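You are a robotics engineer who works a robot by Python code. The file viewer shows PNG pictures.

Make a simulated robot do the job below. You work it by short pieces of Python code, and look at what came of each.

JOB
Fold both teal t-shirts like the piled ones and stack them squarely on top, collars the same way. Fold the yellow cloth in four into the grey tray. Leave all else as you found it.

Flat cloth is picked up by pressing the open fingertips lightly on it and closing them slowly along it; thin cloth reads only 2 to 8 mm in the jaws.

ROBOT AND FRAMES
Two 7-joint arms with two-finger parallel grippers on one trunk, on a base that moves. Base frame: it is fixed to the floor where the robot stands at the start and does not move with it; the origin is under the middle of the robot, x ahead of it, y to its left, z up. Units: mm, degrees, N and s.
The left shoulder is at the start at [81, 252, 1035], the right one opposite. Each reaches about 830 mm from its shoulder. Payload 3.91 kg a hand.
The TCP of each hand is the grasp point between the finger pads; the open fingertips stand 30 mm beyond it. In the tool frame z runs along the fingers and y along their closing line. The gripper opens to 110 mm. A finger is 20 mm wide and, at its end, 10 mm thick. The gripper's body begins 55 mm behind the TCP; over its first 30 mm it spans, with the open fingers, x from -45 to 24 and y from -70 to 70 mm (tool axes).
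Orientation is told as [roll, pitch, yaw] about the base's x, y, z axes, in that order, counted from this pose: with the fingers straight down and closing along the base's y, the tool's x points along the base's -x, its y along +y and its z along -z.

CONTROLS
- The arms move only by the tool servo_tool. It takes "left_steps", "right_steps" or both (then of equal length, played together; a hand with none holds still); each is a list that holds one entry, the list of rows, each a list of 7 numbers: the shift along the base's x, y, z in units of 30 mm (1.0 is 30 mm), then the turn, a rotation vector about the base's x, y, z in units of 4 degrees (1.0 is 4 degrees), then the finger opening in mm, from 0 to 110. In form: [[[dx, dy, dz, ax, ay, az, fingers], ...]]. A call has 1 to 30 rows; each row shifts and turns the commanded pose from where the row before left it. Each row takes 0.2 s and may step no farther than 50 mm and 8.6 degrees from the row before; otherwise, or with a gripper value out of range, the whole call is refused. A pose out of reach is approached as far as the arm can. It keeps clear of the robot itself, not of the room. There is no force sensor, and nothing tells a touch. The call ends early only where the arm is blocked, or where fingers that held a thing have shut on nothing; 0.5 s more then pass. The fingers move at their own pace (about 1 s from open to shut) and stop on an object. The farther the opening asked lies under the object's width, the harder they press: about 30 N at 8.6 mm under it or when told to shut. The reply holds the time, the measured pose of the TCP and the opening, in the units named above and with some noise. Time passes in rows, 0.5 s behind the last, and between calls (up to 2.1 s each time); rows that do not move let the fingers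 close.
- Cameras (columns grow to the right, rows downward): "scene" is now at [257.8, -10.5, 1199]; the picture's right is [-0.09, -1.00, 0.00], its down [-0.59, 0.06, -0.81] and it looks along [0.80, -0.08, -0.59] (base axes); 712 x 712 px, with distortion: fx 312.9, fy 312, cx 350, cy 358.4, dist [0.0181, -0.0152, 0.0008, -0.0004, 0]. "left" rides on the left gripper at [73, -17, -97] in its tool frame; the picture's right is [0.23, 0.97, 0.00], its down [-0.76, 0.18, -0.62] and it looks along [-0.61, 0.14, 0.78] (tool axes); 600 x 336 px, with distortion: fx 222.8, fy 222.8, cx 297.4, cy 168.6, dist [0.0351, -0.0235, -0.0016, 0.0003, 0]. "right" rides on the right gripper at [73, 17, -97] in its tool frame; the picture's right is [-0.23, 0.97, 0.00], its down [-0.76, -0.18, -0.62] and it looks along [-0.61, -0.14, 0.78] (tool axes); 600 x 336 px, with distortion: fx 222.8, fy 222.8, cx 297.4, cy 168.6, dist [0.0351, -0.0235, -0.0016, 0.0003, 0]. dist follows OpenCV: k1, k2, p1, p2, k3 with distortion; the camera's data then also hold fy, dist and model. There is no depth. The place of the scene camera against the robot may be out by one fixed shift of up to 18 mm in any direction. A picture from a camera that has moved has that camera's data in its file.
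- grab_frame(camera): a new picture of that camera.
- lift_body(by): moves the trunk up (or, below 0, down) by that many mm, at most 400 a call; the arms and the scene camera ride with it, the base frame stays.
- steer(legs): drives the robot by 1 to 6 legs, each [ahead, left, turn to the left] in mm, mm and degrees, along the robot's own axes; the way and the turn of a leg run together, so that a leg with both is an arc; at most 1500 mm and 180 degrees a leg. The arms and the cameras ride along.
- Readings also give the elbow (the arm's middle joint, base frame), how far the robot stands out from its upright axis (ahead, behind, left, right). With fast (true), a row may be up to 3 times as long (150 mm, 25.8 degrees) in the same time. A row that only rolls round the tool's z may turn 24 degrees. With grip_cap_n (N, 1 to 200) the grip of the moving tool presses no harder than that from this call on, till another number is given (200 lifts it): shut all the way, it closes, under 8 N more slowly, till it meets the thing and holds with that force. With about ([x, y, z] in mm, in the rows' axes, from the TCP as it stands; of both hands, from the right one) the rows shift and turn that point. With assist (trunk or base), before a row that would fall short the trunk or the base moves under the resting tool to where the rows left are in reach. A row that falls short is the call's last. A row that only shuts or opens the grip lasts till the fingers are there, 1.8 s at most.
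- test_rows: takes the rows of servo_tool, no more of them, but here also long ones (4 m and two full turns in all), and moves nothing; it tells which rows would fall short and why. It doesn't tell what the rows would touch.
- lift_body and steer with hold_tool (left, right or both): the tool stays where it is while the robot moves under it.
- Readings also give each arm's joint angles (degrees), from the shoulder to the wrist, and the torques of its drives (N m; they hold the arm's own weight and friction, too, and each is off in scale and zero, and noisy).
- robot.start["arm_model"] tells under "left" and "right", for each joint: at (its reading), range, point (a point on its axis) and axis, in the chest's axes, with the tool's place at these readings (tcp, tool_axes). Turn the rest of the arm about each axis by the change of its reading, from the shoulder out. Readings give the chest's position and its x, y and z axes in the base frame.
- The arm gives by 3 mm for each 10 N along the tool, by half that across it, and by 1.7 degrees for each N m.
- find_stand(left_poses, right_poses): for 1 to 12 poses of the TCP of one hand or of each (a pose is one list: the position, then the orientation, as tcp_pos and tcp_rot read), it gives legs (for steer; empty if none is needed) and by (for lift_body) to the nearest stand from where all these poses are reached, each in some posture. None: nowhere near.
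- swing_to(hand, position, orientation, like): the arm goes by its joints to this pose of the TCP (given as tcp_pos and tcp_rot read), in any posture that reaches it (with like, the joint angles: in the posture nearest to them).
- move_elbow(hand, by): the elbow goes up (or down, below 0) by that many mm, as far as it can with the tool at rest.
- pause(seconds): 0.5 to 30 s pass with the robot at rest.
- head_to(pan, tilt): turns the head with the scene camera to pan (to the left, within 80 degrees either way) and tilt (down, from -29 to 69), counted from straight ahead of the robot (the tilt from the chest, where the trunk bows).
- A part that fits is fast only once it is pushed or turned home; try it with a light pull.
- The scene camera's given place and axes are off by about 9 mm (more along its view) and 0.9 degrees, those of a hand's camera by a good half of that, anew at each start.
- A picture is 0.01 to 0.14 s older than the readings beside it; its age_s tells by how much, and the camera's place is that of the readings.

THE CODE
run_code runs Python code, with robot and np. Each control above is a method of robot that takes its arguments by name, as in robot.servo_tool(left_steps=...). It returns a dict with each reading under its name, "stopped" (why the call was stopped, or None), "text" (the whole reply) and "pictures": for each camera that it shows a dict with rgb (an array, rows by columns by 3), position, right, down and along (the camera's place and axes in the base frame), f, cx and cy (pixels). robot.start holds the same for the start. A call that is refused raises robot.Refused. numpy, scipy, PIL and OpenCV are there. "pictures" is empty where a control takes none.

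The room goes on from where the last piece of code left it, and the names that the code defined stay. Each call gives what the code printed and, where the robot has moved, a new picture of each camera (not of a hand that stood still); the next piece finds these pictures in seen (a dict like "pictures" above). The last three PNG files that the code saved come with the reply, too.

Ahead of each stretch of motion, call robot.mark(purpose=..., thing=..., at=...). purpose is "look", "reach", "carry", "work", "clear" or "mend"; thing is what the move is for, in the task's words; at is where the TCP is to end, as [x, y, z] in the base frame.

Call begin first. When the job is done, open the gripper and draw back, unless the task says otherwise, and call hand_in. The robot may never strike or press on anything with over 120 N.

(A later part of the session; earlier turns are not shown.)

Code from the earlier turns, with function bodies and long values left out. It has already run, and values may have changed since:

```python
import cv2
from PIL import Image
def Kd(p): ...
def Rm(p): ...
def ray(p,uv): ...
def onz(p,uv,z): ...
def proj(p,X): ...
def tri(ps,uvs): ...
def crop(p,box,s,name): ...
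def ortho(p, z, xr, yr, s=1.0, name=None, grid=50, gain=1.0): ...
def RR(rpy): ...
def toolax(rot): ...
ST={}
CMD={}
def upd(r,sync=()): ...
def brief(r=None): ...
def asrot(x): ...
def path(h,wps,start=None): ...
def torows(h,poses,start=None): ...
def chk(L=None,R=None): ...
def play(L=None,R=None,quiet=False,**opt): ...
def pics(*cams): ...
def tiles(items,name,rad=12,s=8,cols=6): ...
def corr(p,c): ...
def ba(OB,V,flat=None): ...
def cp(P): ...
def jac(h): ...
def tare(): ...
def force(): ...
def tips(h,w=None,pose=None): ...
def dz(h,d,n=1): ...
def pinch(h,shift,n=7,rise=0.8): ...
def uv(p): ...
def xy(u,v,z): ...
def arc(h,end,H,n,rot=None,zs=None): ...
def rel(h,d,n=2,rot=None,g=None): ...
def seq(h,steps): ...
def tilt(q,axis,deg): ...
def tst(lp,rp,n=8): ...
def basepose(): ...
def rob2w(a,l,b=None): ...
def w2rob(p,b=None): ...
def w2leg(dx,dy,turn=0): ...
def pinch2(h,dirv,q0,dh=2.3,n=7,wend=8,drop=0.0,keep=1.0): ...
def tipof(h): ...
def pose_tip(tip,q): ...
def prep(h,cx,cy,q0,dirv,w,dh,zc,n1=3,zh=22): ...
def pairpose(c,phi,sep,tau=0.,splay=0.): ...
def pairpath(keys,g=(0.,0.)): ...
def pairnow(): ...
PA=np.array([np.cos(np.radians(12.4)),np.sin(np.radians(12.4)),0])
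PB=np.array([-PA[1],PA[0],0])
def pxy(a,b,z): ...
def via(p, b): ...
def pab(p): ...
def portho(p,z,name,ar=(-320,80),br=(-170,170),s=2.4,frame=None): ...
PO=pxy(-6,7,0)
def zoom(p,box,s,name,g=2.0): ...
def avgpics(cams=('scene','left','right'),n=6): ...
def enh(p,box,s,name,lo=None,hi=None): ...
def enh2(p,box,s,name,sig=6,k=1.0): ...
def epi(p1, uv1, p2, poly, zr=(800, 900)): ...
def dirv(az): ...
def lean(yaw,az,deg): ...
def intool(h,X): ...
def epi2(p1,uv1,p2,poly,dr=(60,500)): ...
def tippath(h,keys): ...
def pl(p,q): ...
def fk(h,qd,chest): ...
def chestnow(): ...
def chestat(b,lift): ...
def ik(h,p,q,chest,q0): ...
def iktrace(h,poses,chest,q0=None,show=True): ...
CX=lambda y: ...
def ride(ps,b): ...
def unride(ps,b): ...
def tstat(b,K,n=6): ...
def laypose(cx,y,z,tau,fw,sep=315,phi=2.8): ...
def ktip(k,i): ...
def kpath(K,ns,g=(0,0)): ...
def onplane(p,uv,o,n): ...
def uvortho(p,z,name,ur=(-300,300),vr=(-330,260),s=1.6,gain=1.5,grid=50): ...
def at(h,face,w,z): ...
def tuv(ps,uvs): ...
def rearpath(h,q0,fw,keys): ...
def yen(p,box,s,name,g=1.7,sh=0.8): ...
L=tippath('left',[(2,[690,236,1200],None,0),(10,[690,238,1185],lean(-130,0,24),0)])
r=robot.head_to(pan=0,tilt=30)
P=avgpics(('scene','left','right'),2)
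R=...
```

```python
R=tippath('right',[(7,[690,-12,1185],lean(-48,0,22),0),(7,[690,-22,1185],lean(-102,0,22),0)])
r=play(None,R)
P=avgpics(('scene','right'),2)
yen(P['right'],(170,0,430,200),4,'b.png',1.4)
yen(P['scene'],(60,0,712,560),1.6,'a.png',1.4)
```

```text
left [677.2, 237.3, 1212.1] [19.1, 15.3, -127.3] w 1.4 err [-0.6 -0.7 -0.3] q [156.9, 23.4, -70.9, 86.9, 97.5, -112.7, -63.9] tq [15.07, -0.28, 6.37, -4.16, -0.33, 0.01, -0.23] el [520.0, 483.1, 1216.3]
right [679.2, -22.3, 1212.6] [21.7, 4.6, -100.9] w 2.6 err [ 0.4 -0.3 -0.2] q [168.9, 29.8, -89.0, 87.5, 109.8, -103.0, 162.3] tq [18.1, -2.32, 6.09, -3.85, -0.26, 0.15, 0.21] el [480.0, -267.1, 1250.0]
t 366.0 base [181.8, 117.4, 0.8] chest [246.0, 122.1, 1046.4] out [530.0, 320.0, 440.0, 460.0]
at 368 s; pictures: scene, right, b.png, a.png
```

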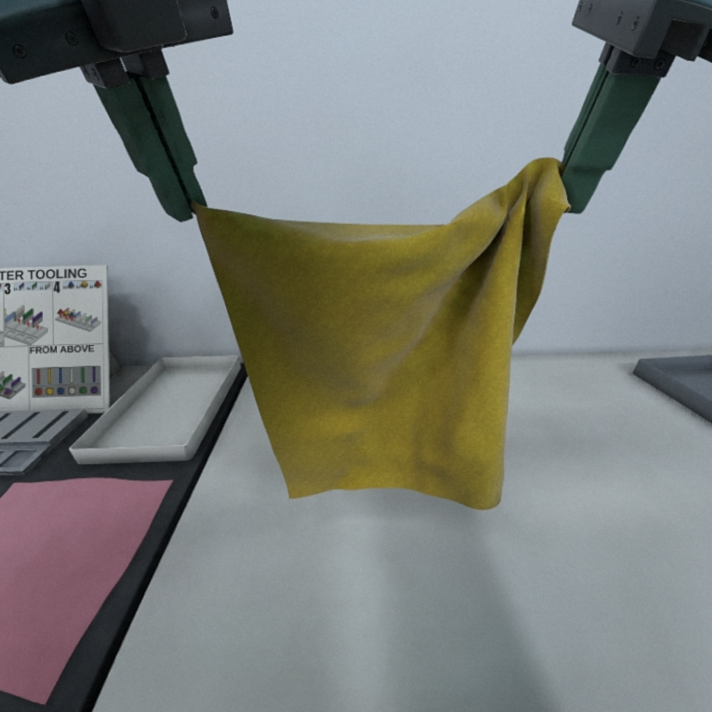

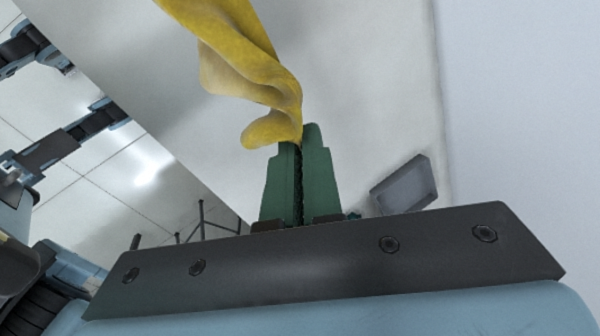

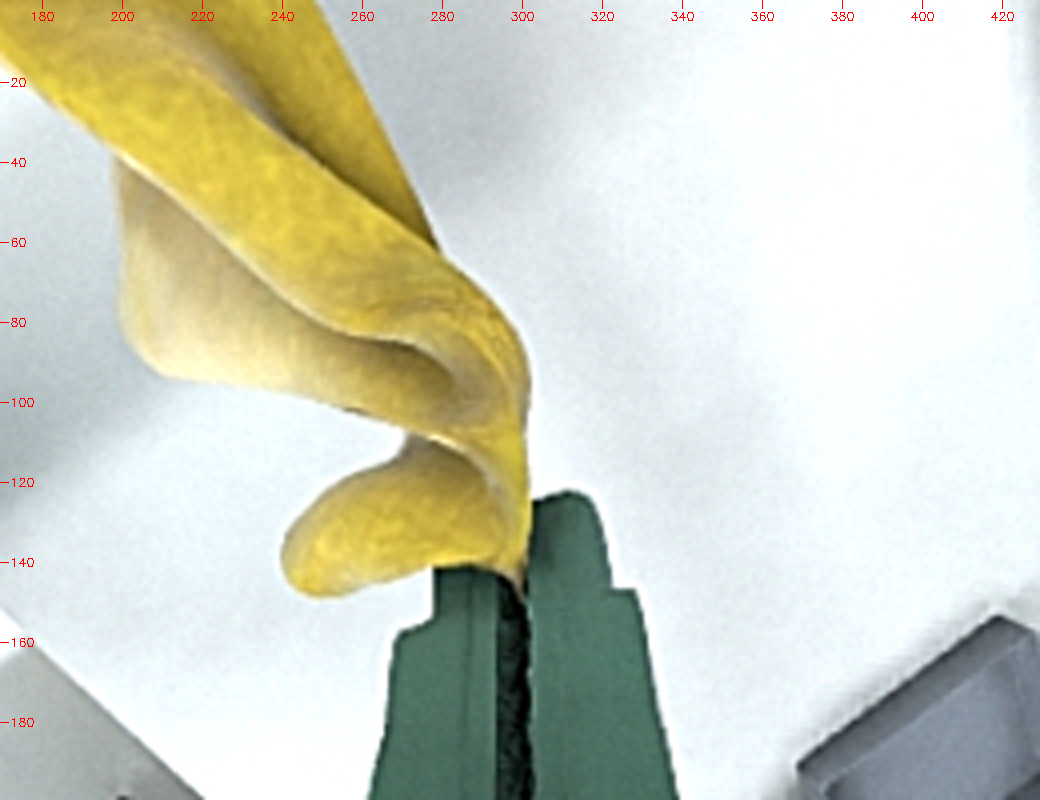

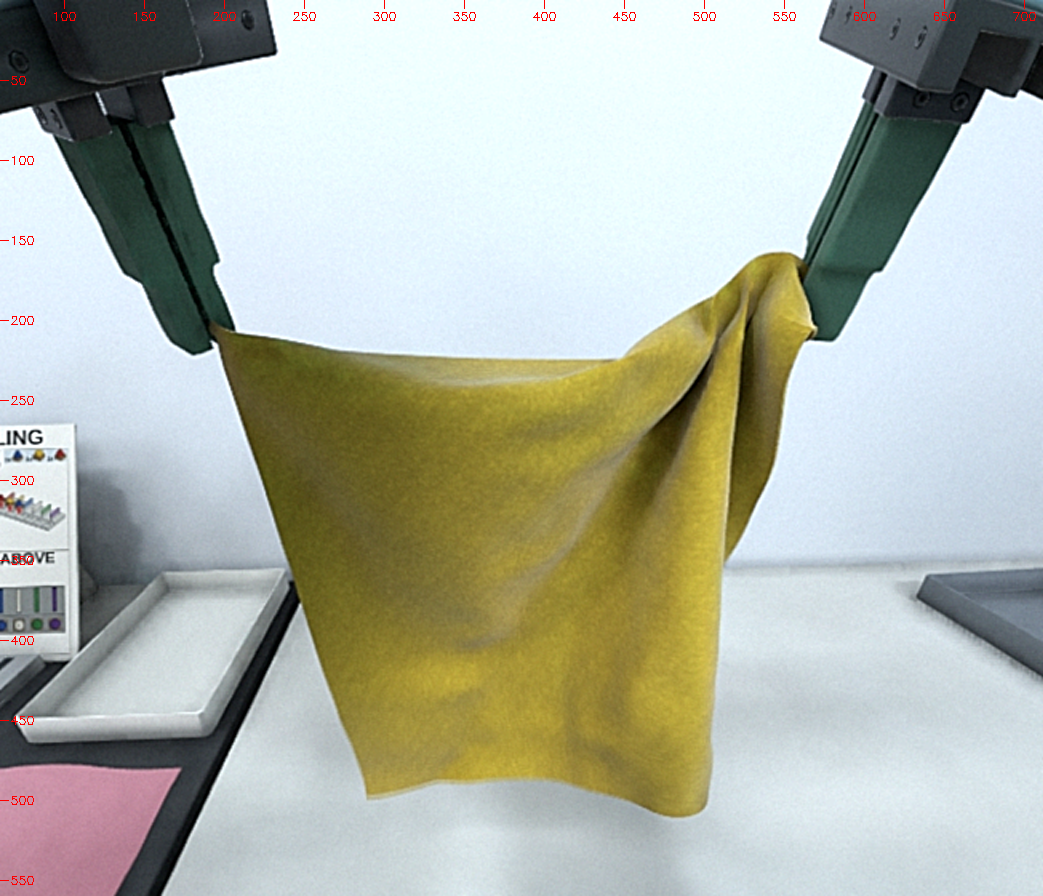

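```python
robot.mark(purpose='mend',thing='yellow cloth (untwist the right corner)',at=[680,-45,1210])
R=tippath('right',[(10,[690,-42,1185],lean(-28,0,22),0)])
L=tippath('left',[(10,[690,238,1185],lean(-135,0,24),0)])
r=play(L,R)
P=avgpics(('scene','right'),2)
yen(P['right'],(170,0,430,200),4,'b.png',1.4)
yen(P['scene'],(60,0,712,560),1.6,'a.png',1.4)
```

```text
left [677.5, 235.1, 1212.3] [17.9, 16.8, -132.4] w 1.5 err [-0.3 -2.9 -0.1] q [156.4, 23.3, -70.5, 87.1, 97.2, -112.6, -68.7] tq [14.73, 2.55, 6.11, -4.47, -0.89, -1.11, -0.34] el [521.1, 482.1, 1216.1]
right [679.3, -40.3, 1212.6] [11.3, -18.9, -29.8] w 2.6 err [ 0.5  1.7 -0.2] q [163.8, 32.1, -81.8, 88.6, 105.9, -107.4, 88.5] tq [18.05, -0.73, 5.32, -3.5, -1.0, -1.19, 0.09] el [490.1, -280.1, 1231.2]
t 369.9 base [181.8, 117.4, 0.8] chest [246.0, 122.1, 1047.4] out [520.0, 320.0, 430.0, 480.0]
at 371 s; pictures: scene, right, left, b.png, a.png
```

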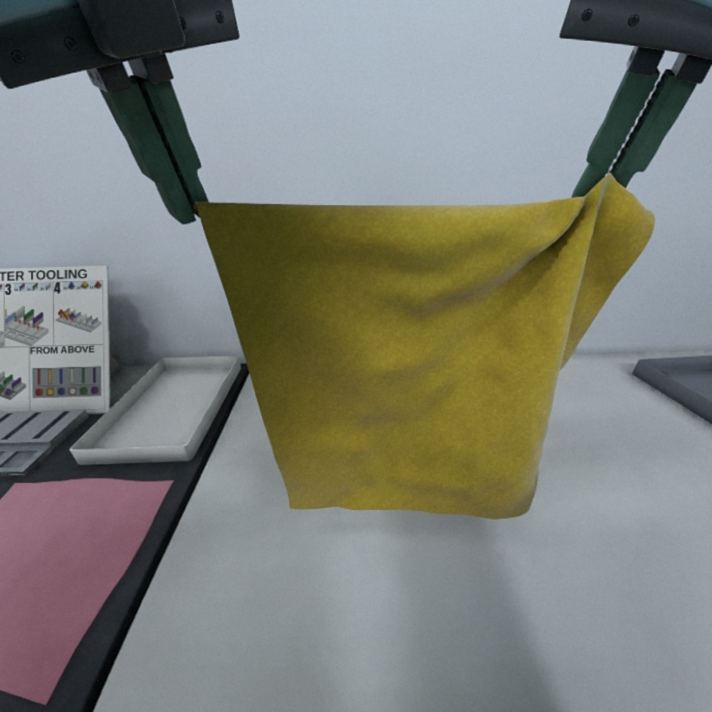

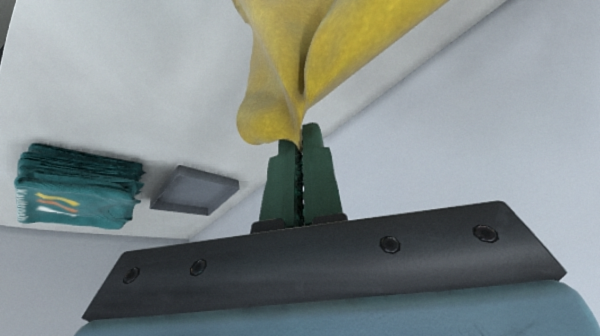

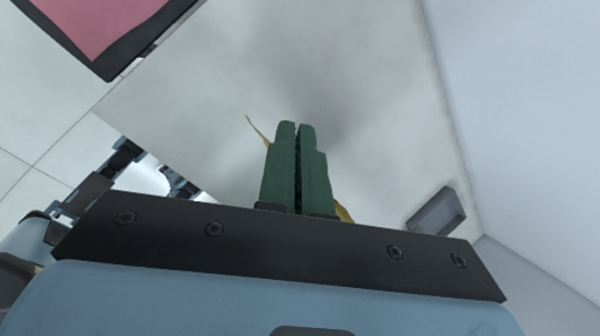

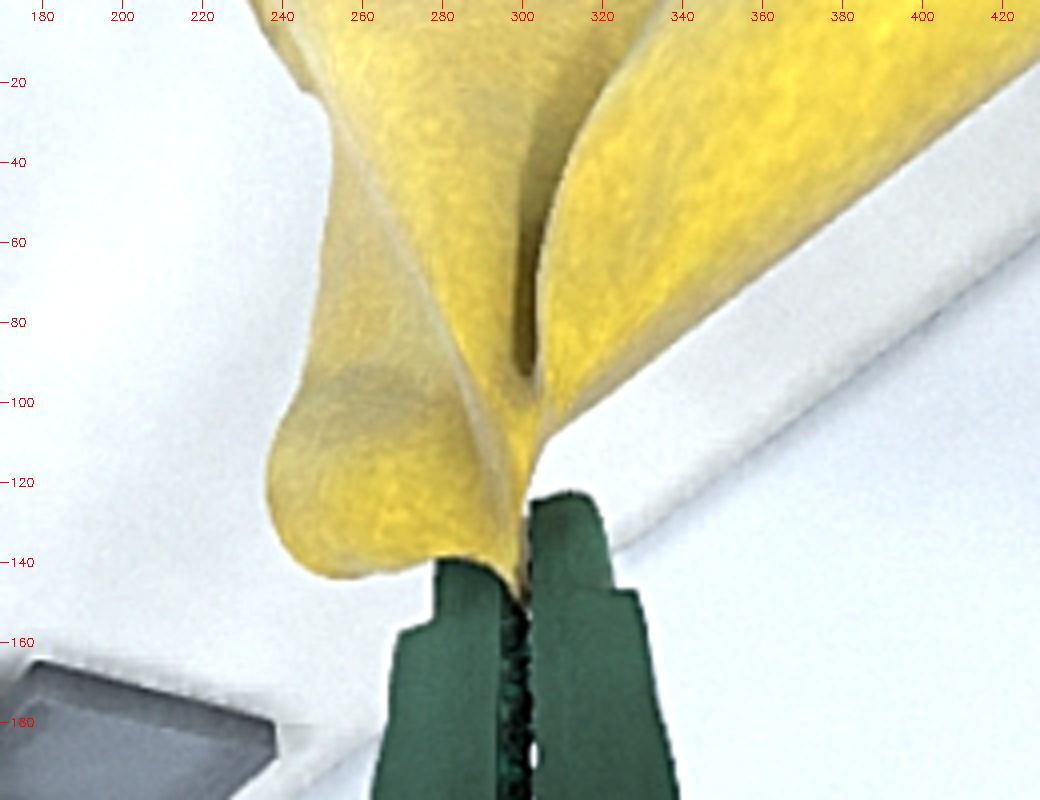

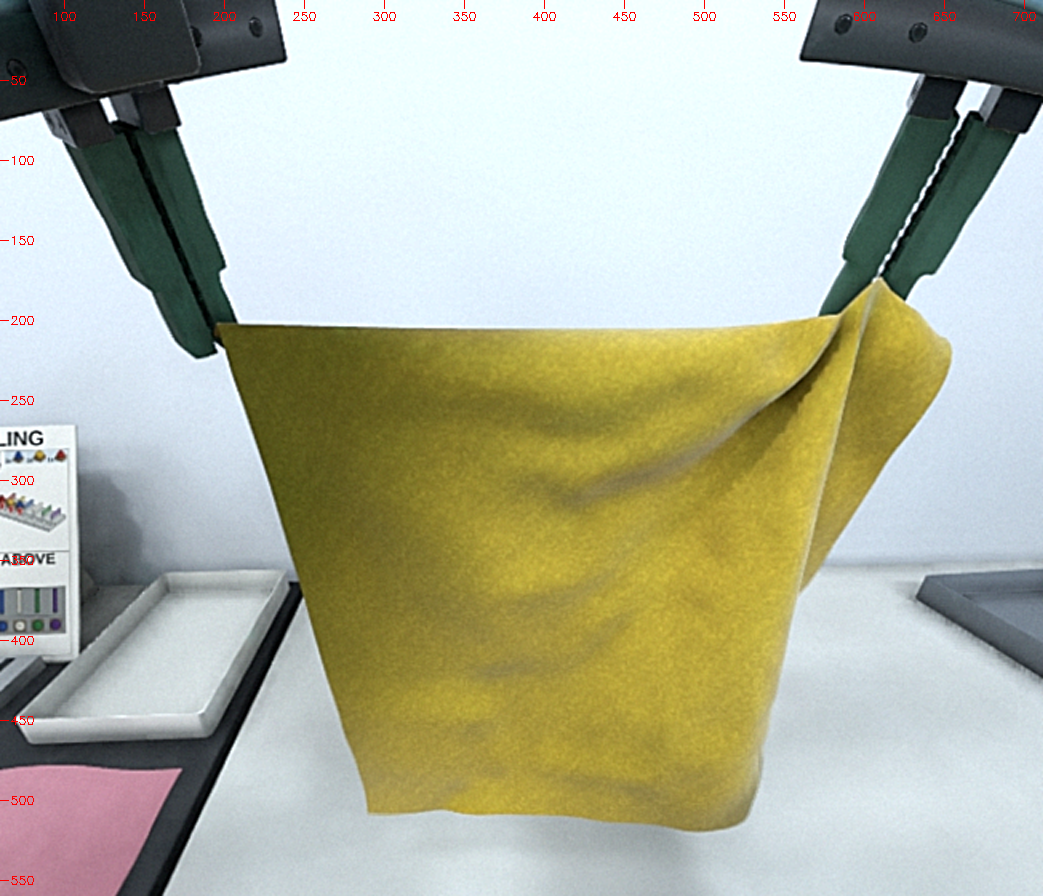

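```python
P=avgpics(('scene','left','right'),4); PH1=P
yen(P['scene'],(520,140,690,400),4,'a.png',1.5)
yen(P['left'],(220,90,380,240),6,'b.png',1.5)
yen(P['right'],(220,60,360,190),7,'c.png',1.3)
print(tri([P['scene'],P['left']],[(290,508),(246.5,115)]), tipof('left'),tipof('right'))
```

```text
(array([671.47055399, 194.03629075, 889.89065283]), [2.762786240920159, 2.762786240920143]) [ 690.  238. 1185.] [ 690.  -42. 1185.]
at 371 s; pictures: a.png, b.png, c.png
```

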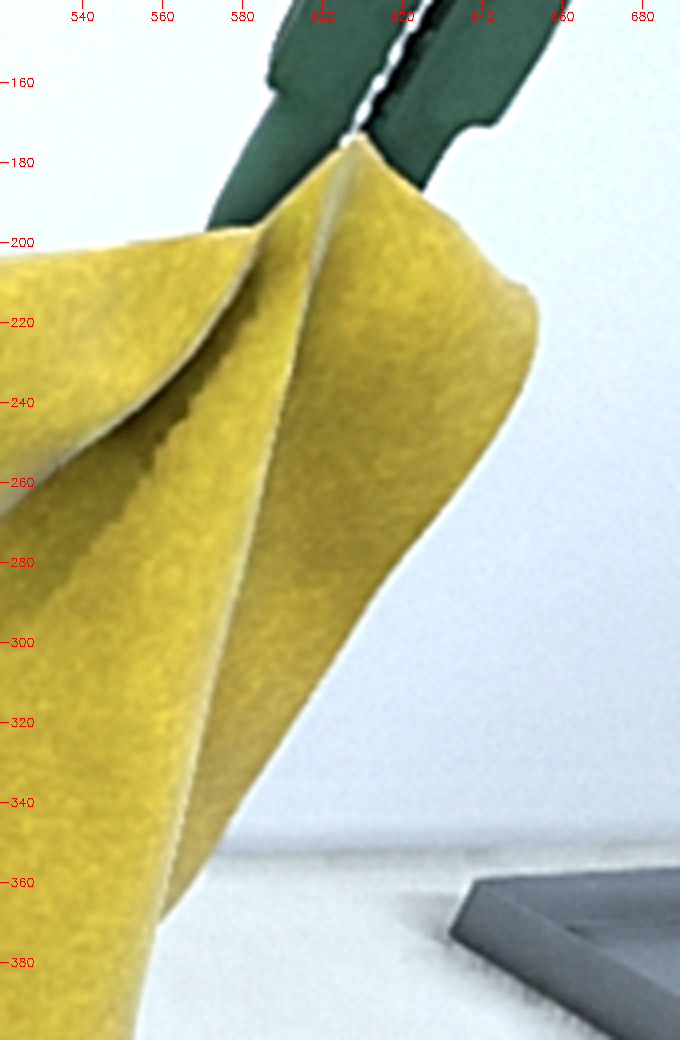

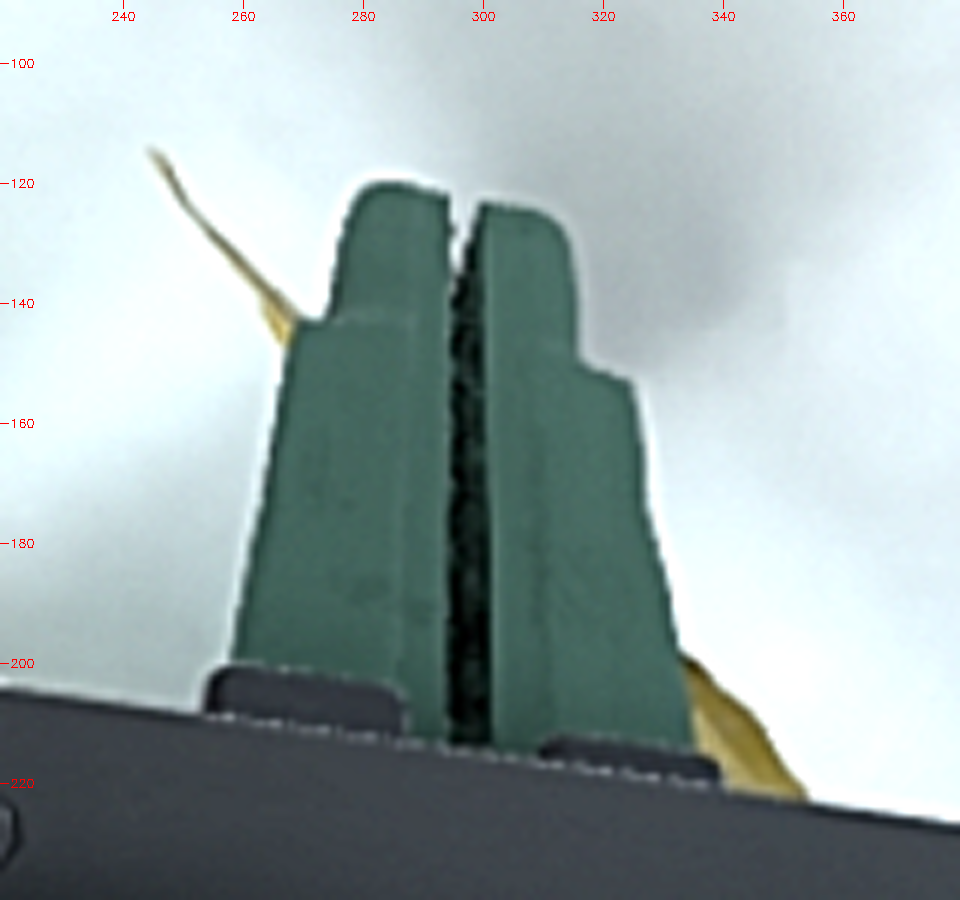

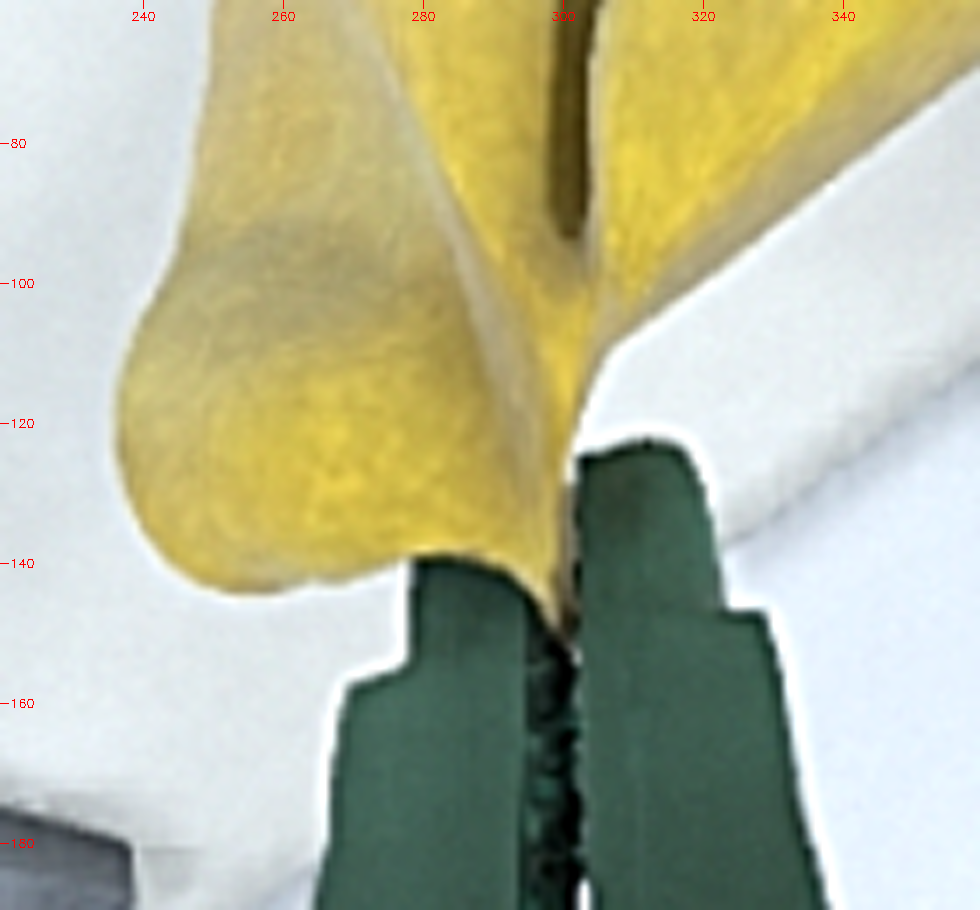

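```python
R=tippath('right',[(7,[690,-33,1183],lean(-12,52,42),0)])
L=tippath('left',[(7,[690,236,1185],None,0)])
chk(L,R)
r=play(L,R)
P=avgpics(('scene','right'),2)
yen(P['right'],(170,0,430,200),4,'b.png',1.4)
yen(P['scene'],(60,0,712,560),1.6,'a.png',1.4)
```

```text
left 7 max step 0.3 max turn 0.0
right 7 max step 1.7999999999999998 max turn 4.84
every row is in reach
left [677.3, 234.9, 1212.0] [17.8, 16.8, -132.3] w 1.5 err [-0.5 -1.1 -0.4] q [157.2, 23.3, -71.4, 86.9, 97.9, -112.2, -68.8] tq [14.81, 1.17, 5.45, -3.36, -0.68, -0.56, -0.25] el [519.1, 481.9, 1216.9]
right [678.3, -47.5, 1204.9] [39.1, -17.0, -18.1] w 2.6 err [ 0.7  1.3 -0.4] q [149.2, 47.8, -66.1, 100.0, 110.1, -85.4, 75.6] tq [17.9, -2.05, 6.36, -2.49, -0.47, 0.01, 0.12] el [480.9, -355.9, 1150.9]
t 372.9 base [181.8, 117.4, 0.8] chest [245.9, 122.6, 1046.3] out [520.0, 320.0, 430.0, 560.0]
at 374 s; pictures: scene, right, b.png, a.png
```

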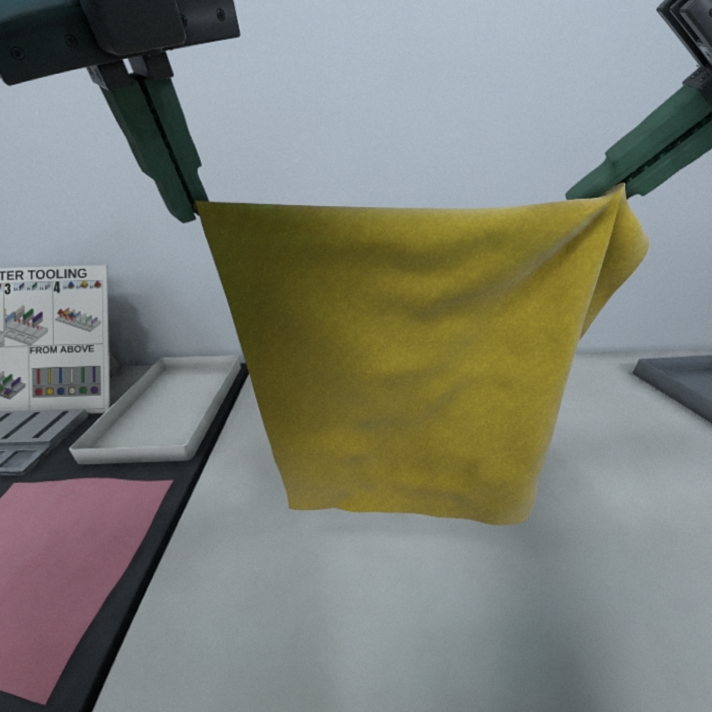

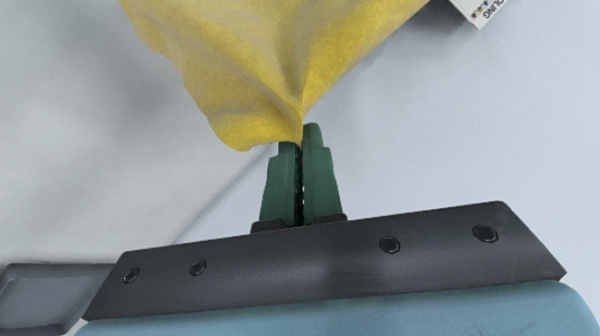

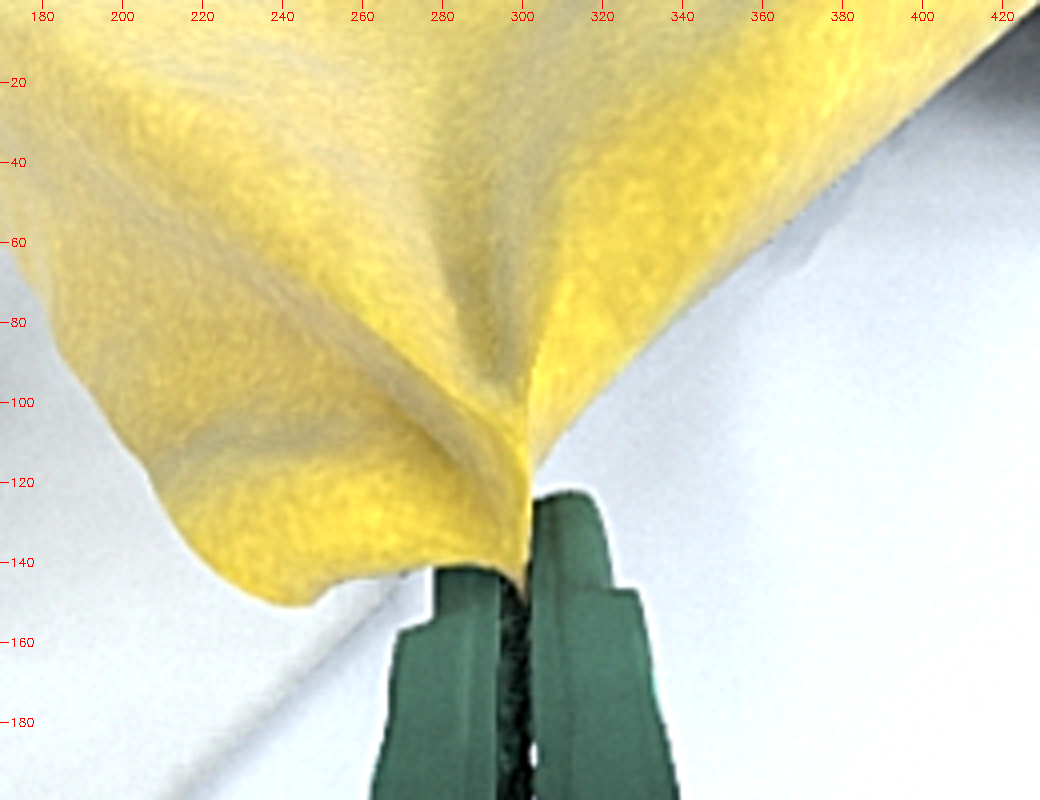

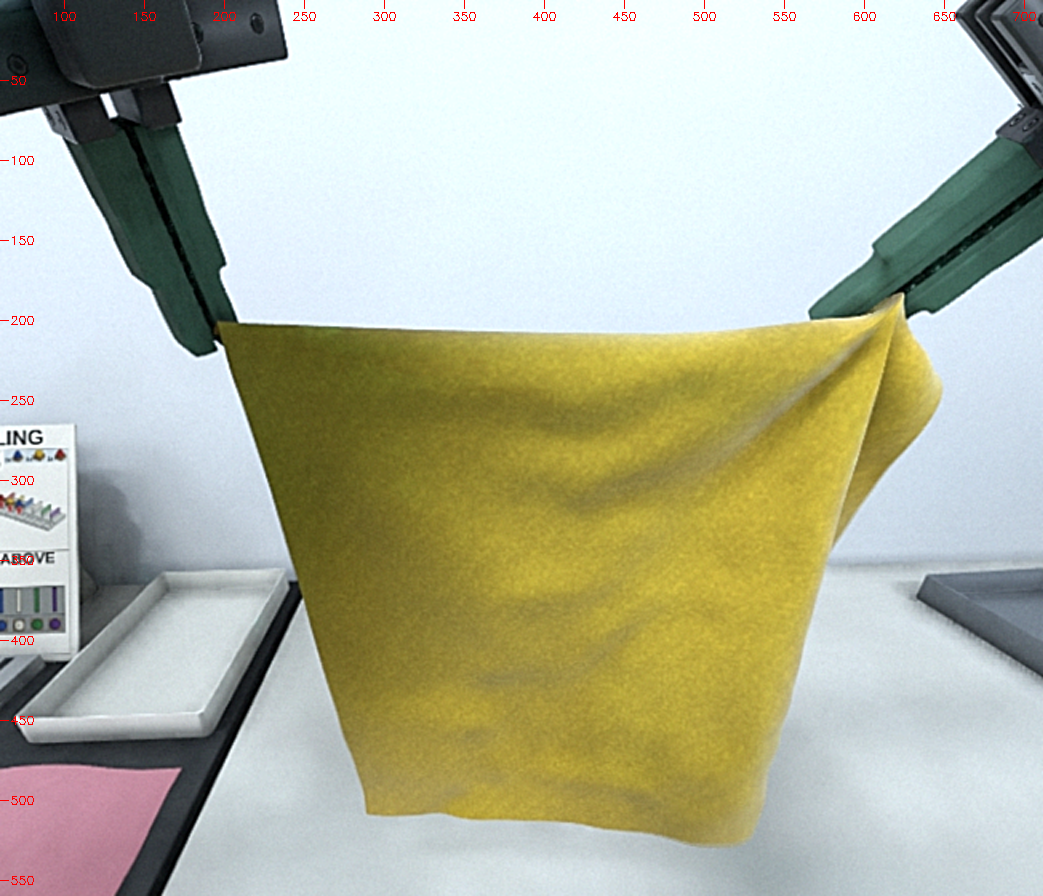

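```python
import inspect
P=avgpics(['scene','left','right'],3)
Image.fromarray(P['scene']['rgb']).save('s.png')
Image.fromarray(P['left']['rgb']).resize((1200,672)).save('l.png')
Image.fromarray(P['right']['rgb']).resize((1200,672)).save('r.png')
```

```text
at 374 s; pictures: s.png, l.png, r.png
```

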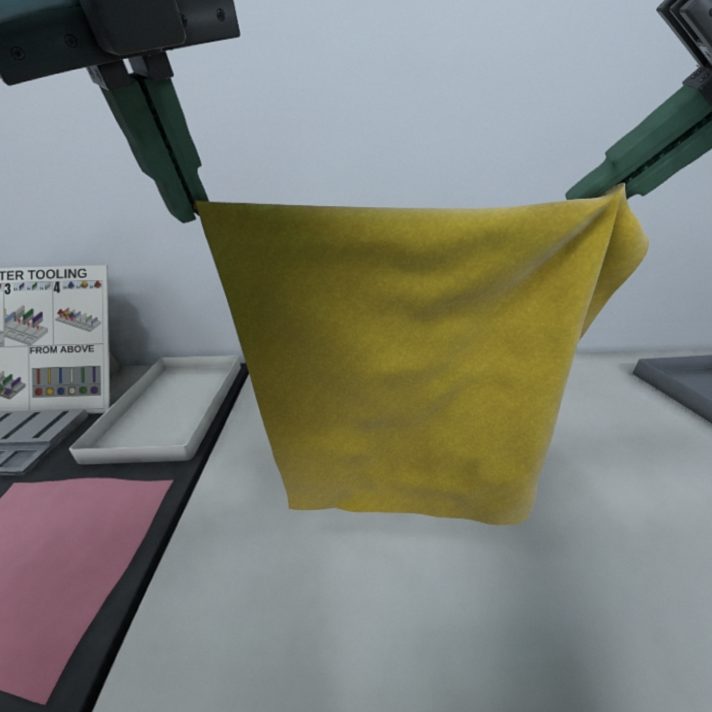

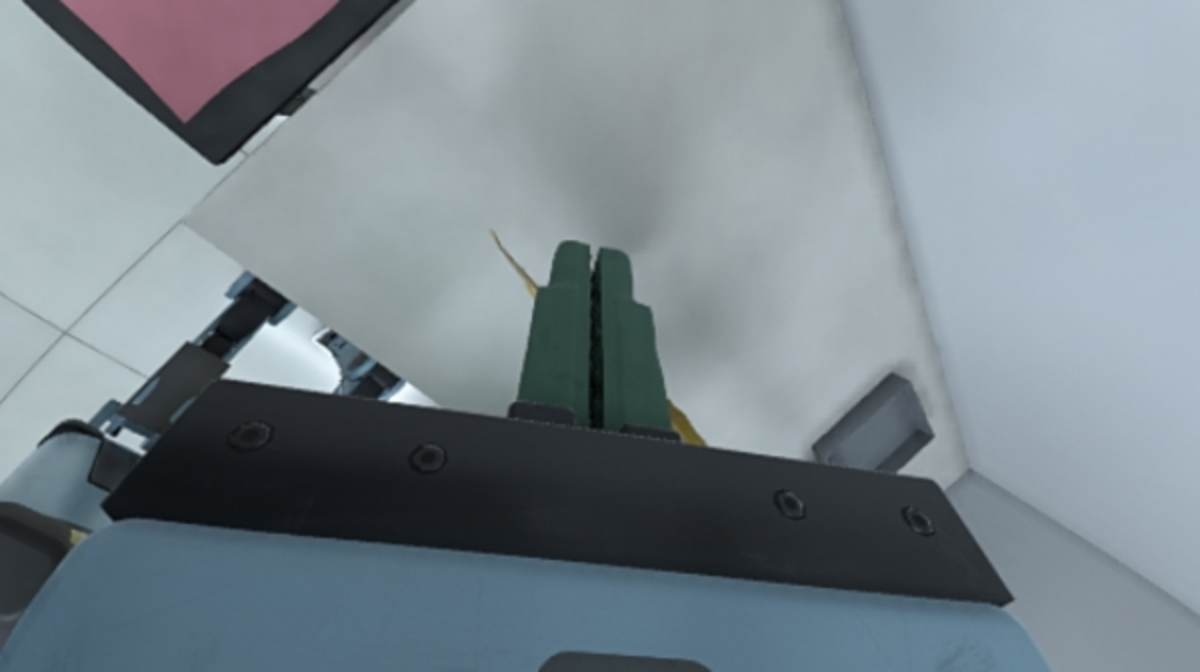

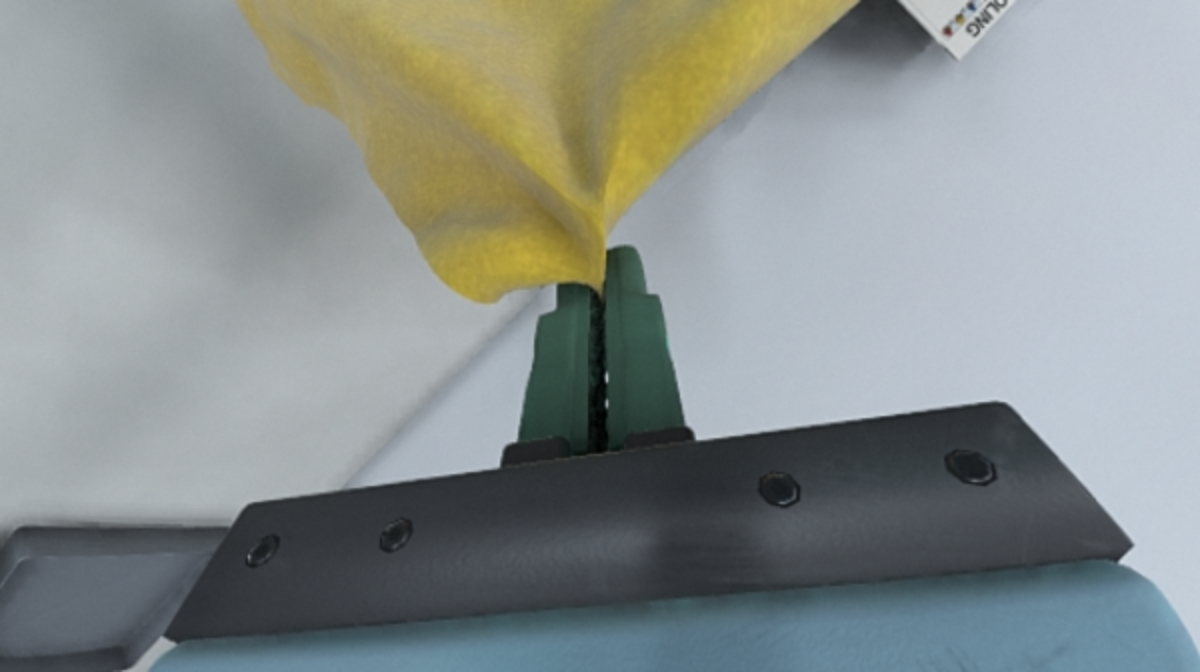

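```python
print(PO,PA,PB)
for a in(-215,10):
    for b in(-100,97): print(a,b,np.round(pxy(a,b)))
print(ST.keys() if isinstance(ST,dict) else ST)
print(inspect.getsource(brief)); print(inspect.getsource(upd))
r=robot.test_rows(left_steps=[[[0,0,0,0,0,0,0]]]); print(r['text'])
for h in('left','right'): print(h,tipof(h),toolax(CMD[h][1]).round(2))
print({k:ST[k] for k in ST if 'out' in k or 'stand' in k})
```

```text
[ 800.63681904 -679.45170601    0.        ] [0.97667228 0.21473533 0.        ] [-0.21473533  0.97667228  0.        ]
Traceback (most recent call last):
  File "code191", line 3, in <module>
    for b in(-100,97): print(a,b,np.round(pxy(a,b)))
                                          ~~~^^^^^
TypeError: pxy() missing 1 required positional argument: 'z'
at 374 s; pictures: none, as the robot has not moved
```

```python
for a in(-215,10):
    for b in(-100,97): print(a,b,np.round(pxy(a,b,900)))
print(ST.keys() if isinstance(ST,dict) else ST)
r=robot.test_rows(left_steps=[[[0,0,0,0,0,0,0]]]); print(r['text'])
for h in('left','right'): print(h,tipof(h),toolax(CMD[h][1]).round(2))
print(ST)
```

```text
-215 -100 [ 612. -823.  900.]
-215 97 [ 570. -631.  900.]
10 -100 [ 832. -775.  900.]
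10 97 [ 790. -583.  900.]
dict_keys(['t', 'left_tcp_pos', 'left_tcp_rot', 'left_grip_width', 'left_joint angles', 'left_joint torques', 'left_elbow', 'right_tcp_pos', 'right_tcp_rot', 'right_grip_width', 'right_joint angles', 'right_joint torques', 'right_elbow', 'trunk travel left (down, up)', 'robot x, y, heading', 'stands out', 'chest position', 'chest axes', 'head pan, tilt', 'arm_model', "left joints allow a turn about the tool's z of", "right joints allow a turn about the tool's z of", 'left hand out of reach, approached as far as the arm can', 'stopped in row 7 (left hand)'])
every row is in reach
left [ 690.  236. 1185.] [[ 0.65  0.65  0.41]
 [ 0.71 -0.71  0.  ]
 [ 0.29  0.29 -0.91]]
right [ 690.  -33. 1183.] [[-0.91  0.07  0.41]
 [ 0.3   0.8   0.53]
 [-0.29  0.6  -0.74]]
{'t': 372.9, 'left_tcp_pos': [677.3, 234.9, 1212.0], 'left_tcp_rot': [17.8, 16.8, -132.3], 'left_grip_width': 1.5, 'left_joint angles': [157.2, 23.3, -71.4, 86.9, 97.9, -112.2, -68.8], 'left_joint torques': [14.81, 1.17, 5.45, -3.36, -0.68, -0.56, -0.25], 'left_elbow': [519.1, 481.9, 1216.9], 'right_tcp_pos': [678.3, -47.5, 1204.9], 'right_tcp_rot': [39.1, -17.0, -18.1], 'right_grip_width': 2.6, 'right_joint angles': [149.2, 47.8, -66.1, 100.0, 110.1, -85.4, 75.6], 'right_joint torques': [17.9, -2.05, 6.36, -2.49, -0.47, 0.01, 0.12], 'right_elbow': [480.9, -355.9, 1150.9], 'trunk travel left (down, up)': [-297.0, 218.0], 'robot x, y, heading': [181.8, 117.4, 0.8], 'stands out': [520.0, 320.0, 430.0, 560.0], 'chest position': [245.9, 122.6, 1046.3], 'chest axes': [[0.8308, 0.0062, -0.5565], [-0.0074, 1.0, 0.0], [0.5565, 0.0041, 0.8309]], 'head pan, tilt': [0.1, 29.9], 'arm_model': {'left': {'at': [140.56, 48.12, -86.89, 120.11, 107.59, -97.59, 73.62], 'range': [[-66.0, 170.0], [-23.0, 147.0], [-147.0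, 147.0], [2.0, 144.0], [-164.0, 164.0], [-115.0, 115.0], [-172.0, 172.0]], 'point': [[20.0, 182.0, 0.0], [20.0, 252.0, 0.0], [62.3, 326.3, 51.5], [174.1, 479.8, 189.8], [207.2, 395.7, 238.7], [240.5, 197.2, 294.7], [271.2, 197.1, 249.0]], 'axis': [[0.0, -1.0, 0.0], [-0.7723, 0.0, 0.6353], [-0.4241, -0.7445, -0.5155], [0.7968, -0.0363, -0.6031], [-0.1595, 0.9502, -0.2679], [-0.7963, -0.2842, -0.5339], [-0.5572, 0.0015, 0.8303]], 'slides': [False, False, False, False, False, False, False], 'tcp': [346.4, 196.9, 136.9], 'tool_axes': [[-0.8303, -0.0023, -0.5572], [-0.001, 1.0, -0.0025], [0.5572, -0.0015, -0.8303]]}, 'right': {'at': [138.32, 36.29, -83.05, 119.32, 108.07, -97.45, 85.04], 'range': [[-66.0, 170.0], [-23.0, 147.0], [-147.0, 147.0], [2.0, 144.0], [-164.0, 164.0], [-115.0, 115.0], [-172.0, 172.0]], 'point': [[20.0, -182.0, 0.0], [20.0, -252.0, 0.0], [73.5, -311.1, 60.1], [207.4, -425.0, 215.9], [225.7, -331.6, 254.8], [225.6, -125.3, 287.8], [256.1, -125.2, 242.1]], 'axis': [[0.0, -1.0, 0.0], [0.7469, 0.0, -0.6649], [0.536, -0.5918, 0.6021], [-0.7891, -0.0976, 0.6065], [-0.0007, 0.9874, 0.158], [0.8288, -0.0878, 0.5526], [0.5549, 0.0021, -0.8319]], 'slides': [False, False, False, False, False, False, False], 'tcp': [331.0, -124.9, 129.8], 'tool_axes': [[-0.8319, 0.0013, -0.5549], [-0.0001, 1.0, 0.0025], [0.5549, 0.0021, -0.8319]]}}, "left joints allow a turn about the tool's z of": [100.0, -240.0], "right joints allow a turn about the tool's z of": [100.0, -250.0], 'left hand out of reach, approached as far as the arm can': "row 8 (row 8: the arm would meet the robot's body; short by 4.0 mm and 1.0 degrees)", 'stopped in row 7 (left hand)': 'the held thing left the tool; the commanded pose is now the measured one'}
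at 374 s; pictures: scene
```

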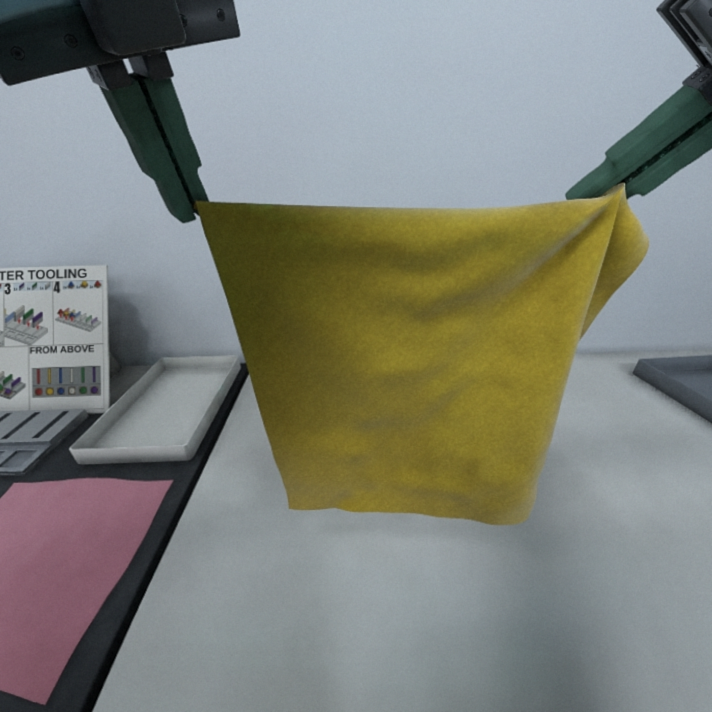

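```python
P=avgpics(['scene','left','right'],4)
X,e=tri([P['scene'],P['right']],[(624,188),(301,147)]); print(X,e)
for h in('left','right'):
    p,q,g=CMD[h]; print(h,p)
p,q,g=CMD['right']; print('tool',toolax(q).T@(X-p))
# project finger landmarks
for h in('left','right'):
    p,q,g=CMD[h]; T=toolax(q)
    for t in[(10,0,0),(10,0,10),(10,0,30),(-10,0,30),(-10,0,20),(0,0,30)]:
        print(h,t,proj(P['scene'],p+T@np.array(t)).round(0),proj(P[h],p+T@np.array(t)).round(0))
yen(P['scene'],(540,130,700,350),5,'a.png',g=1.3)
yen(P['scene'],(140,140,260,260),6,'b.png',g=1.5)
yen(P['right'],(180,60,400,240),4,'c.png',g=1.2)
```

```text
[ 671.83474086  -43.47815738 1200.36554175] [1.9716088815547435, 1.971608881555001]
left [ 677.79790071  236.         1212.40636373]
right [ 677.64126191  -48.8184634  1205.29434476]
tool [8.30701623 0.9059104  4.08661987]
left (10, 0, 0) [[169. 164.]] [[298. 146.]]
left (10, 0, 10) [[176. 181.]] [[298. 136.]]
left (10, 0, 30) [[188. 210.]] [[298. 120.]]
left (-10, 0, 30) [[202. 220.]] [[291. 146.]]
left (-10, 0, 20) [[196. 206.]] [[291. 154.]]
left (0, 0, 30) [[195. 215.]] [[295. 134.]]
right (10, 0, 0) [[632. 182.]] [[295. 148.]]
right (10, 0, 10) [[614. 195.]] [[295. 138.]]
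right (10, 0, 30) [[581. 219.]] [[295. 121.]]
right (-10, 0, 30) [[576. 208.]] [[302. 148.]]
right (-10, 0, 20) [[591. 196.]] [[302. 156.]]
right (0, 0, 30) [[578. 213.]] [[299. 135.]]
at 374 s; pictures: a.png, b.png, c.png
```

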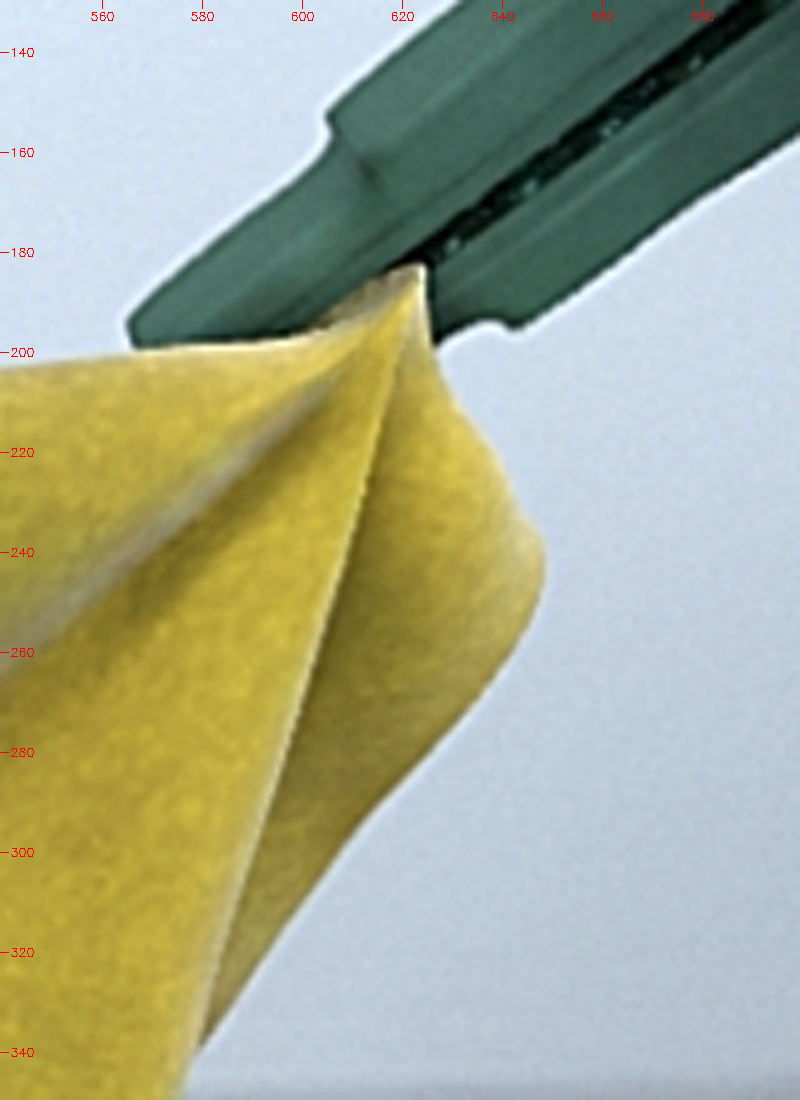

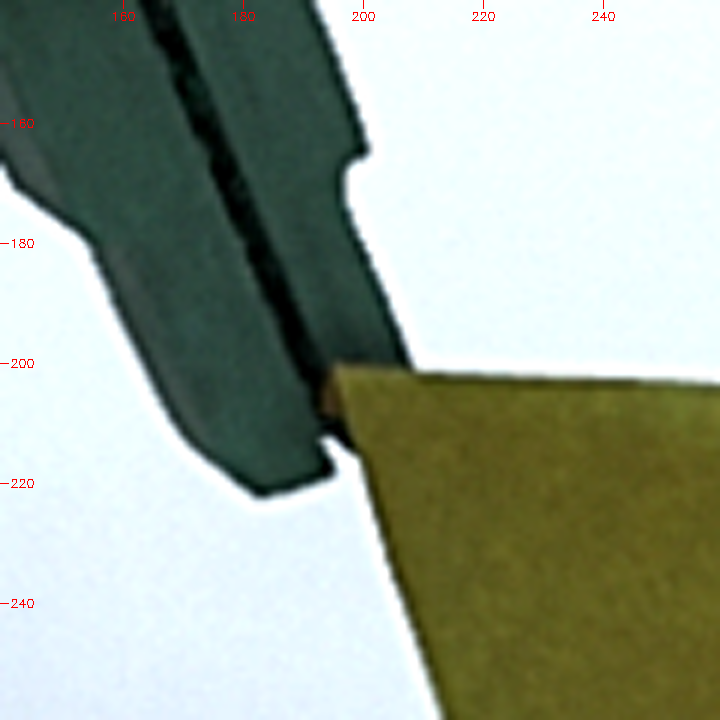

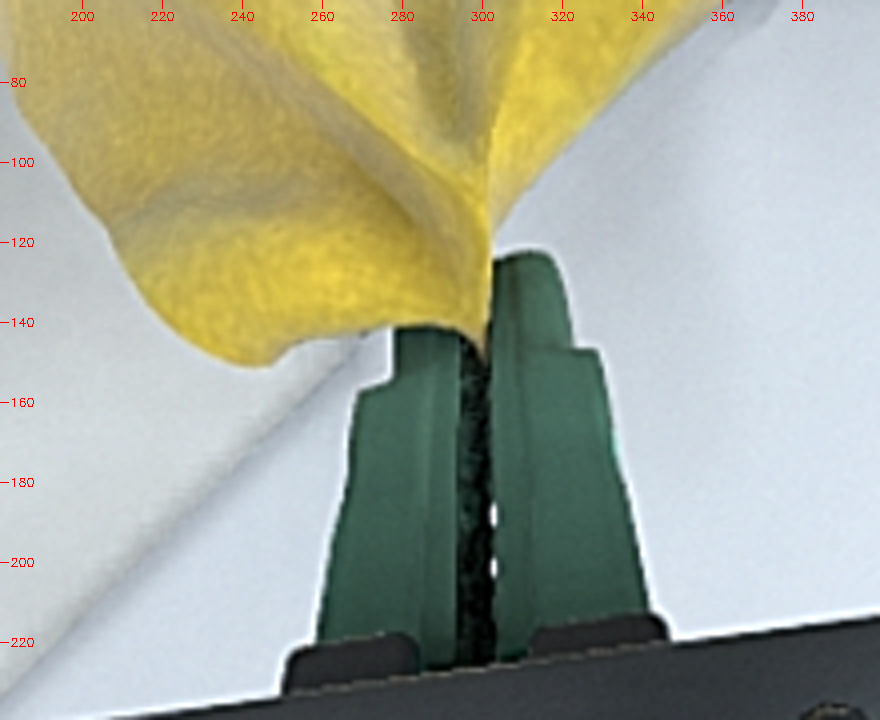

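```python
S,Rr=P['scene'],P['right']
def mask(p):
    h=cv2.cvtColor(p['rgb'],cv2.COLOR_RGB2HSV); return ((h[...,0]>15)&(h[...,0]<38)&(h[...,1]>70)).astype(np.uint8)
pts=[(628,200),(634,213),(641,224),(648,241),(645,256),(630,277),(612,296),(595,320),(581,338)]
im=cv2.resize(Rr['rgb'],None,fx=2.5,fy=2.5,interpolation=cv2.INTER_CUBIC)
mr=mask(Rr)
for i,uv in enumerate(pts):
    r=ray(S,uv)[0]; o=np.array(S['position']); ts=np.arange(200,600,1.); Xs=o+ts[:,None]*r
    u=proj(Rr,Xs); ok=(u[:,0]>=0)&(u[:,0]<599)&(u[:,1]>=0)&(u[:,1]<335)
    m=np.zeros(len(ts)); m[ok]=mr[u[ok,1].round().astype(int),u[ok,0].round().astype(int)]
    tr=np.nonzero(np.diff(m))[0]
    print(uv,[(Xs[k].round().tolist(),u[k].round().tolist()) for k in tr])
    cv2.polylines(im,[(u[ok]*2.5).astype(np.int32)],False,(255,0,0),1)
Image.fromarray(im).save('a.png')
```

```text
(628, 200) [([620.0, -10.0, 1194.0], [314.0, -0.0]), ([669.0, -48.0, 1192.0], [280.0, 141.0])]
(634, 213) [([619.0, -15.0, 1189.0], [294.0, -0.0]), ([669.0, -55.0, 1185.0], [263.0, 143.0])]
(641, 224) [([616.0, -18.0, 1184.0], [276.0, -3.0]), ([672.0, -64.0, 1178.0], [246.0, 149.0])]
(648, 241) [([616.0, -24.0, 1176.0], [251.0, -1.0]), ([668.0, -70.0, 1168.0], [226.0, 144.0])]
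(645, 256) [([615.0, -26.0, 1169.0], [237.0, -3.0]), ([665.0, -70.0, 1159.0], [216.0, 133.0])]
(630, 277) [([619.0, -26.0, 1157.0], [228.0, -1.0]), ([667.0, -67.0, 1144.0], [209.0, 119.0])]
(612, 296) [([623.0, -23.0, 1145.0], [223.0, -1.0]), ([675.0, -66.0, 1128.0], [206.0, 114.0])]
(595, 320) [([627.0, -22.0, 1129.0], [214.0, -1.0]), ([682.0, -67.0, 1106.0], [199.0, 107.0])]
(581, 338) [([630.0, -21.0, 1115.0], [208.0, -2.0]), ([686.0, -64.0, 1088.0], [195.0, 99.0])]
at 374 s; pictures: a.png
```

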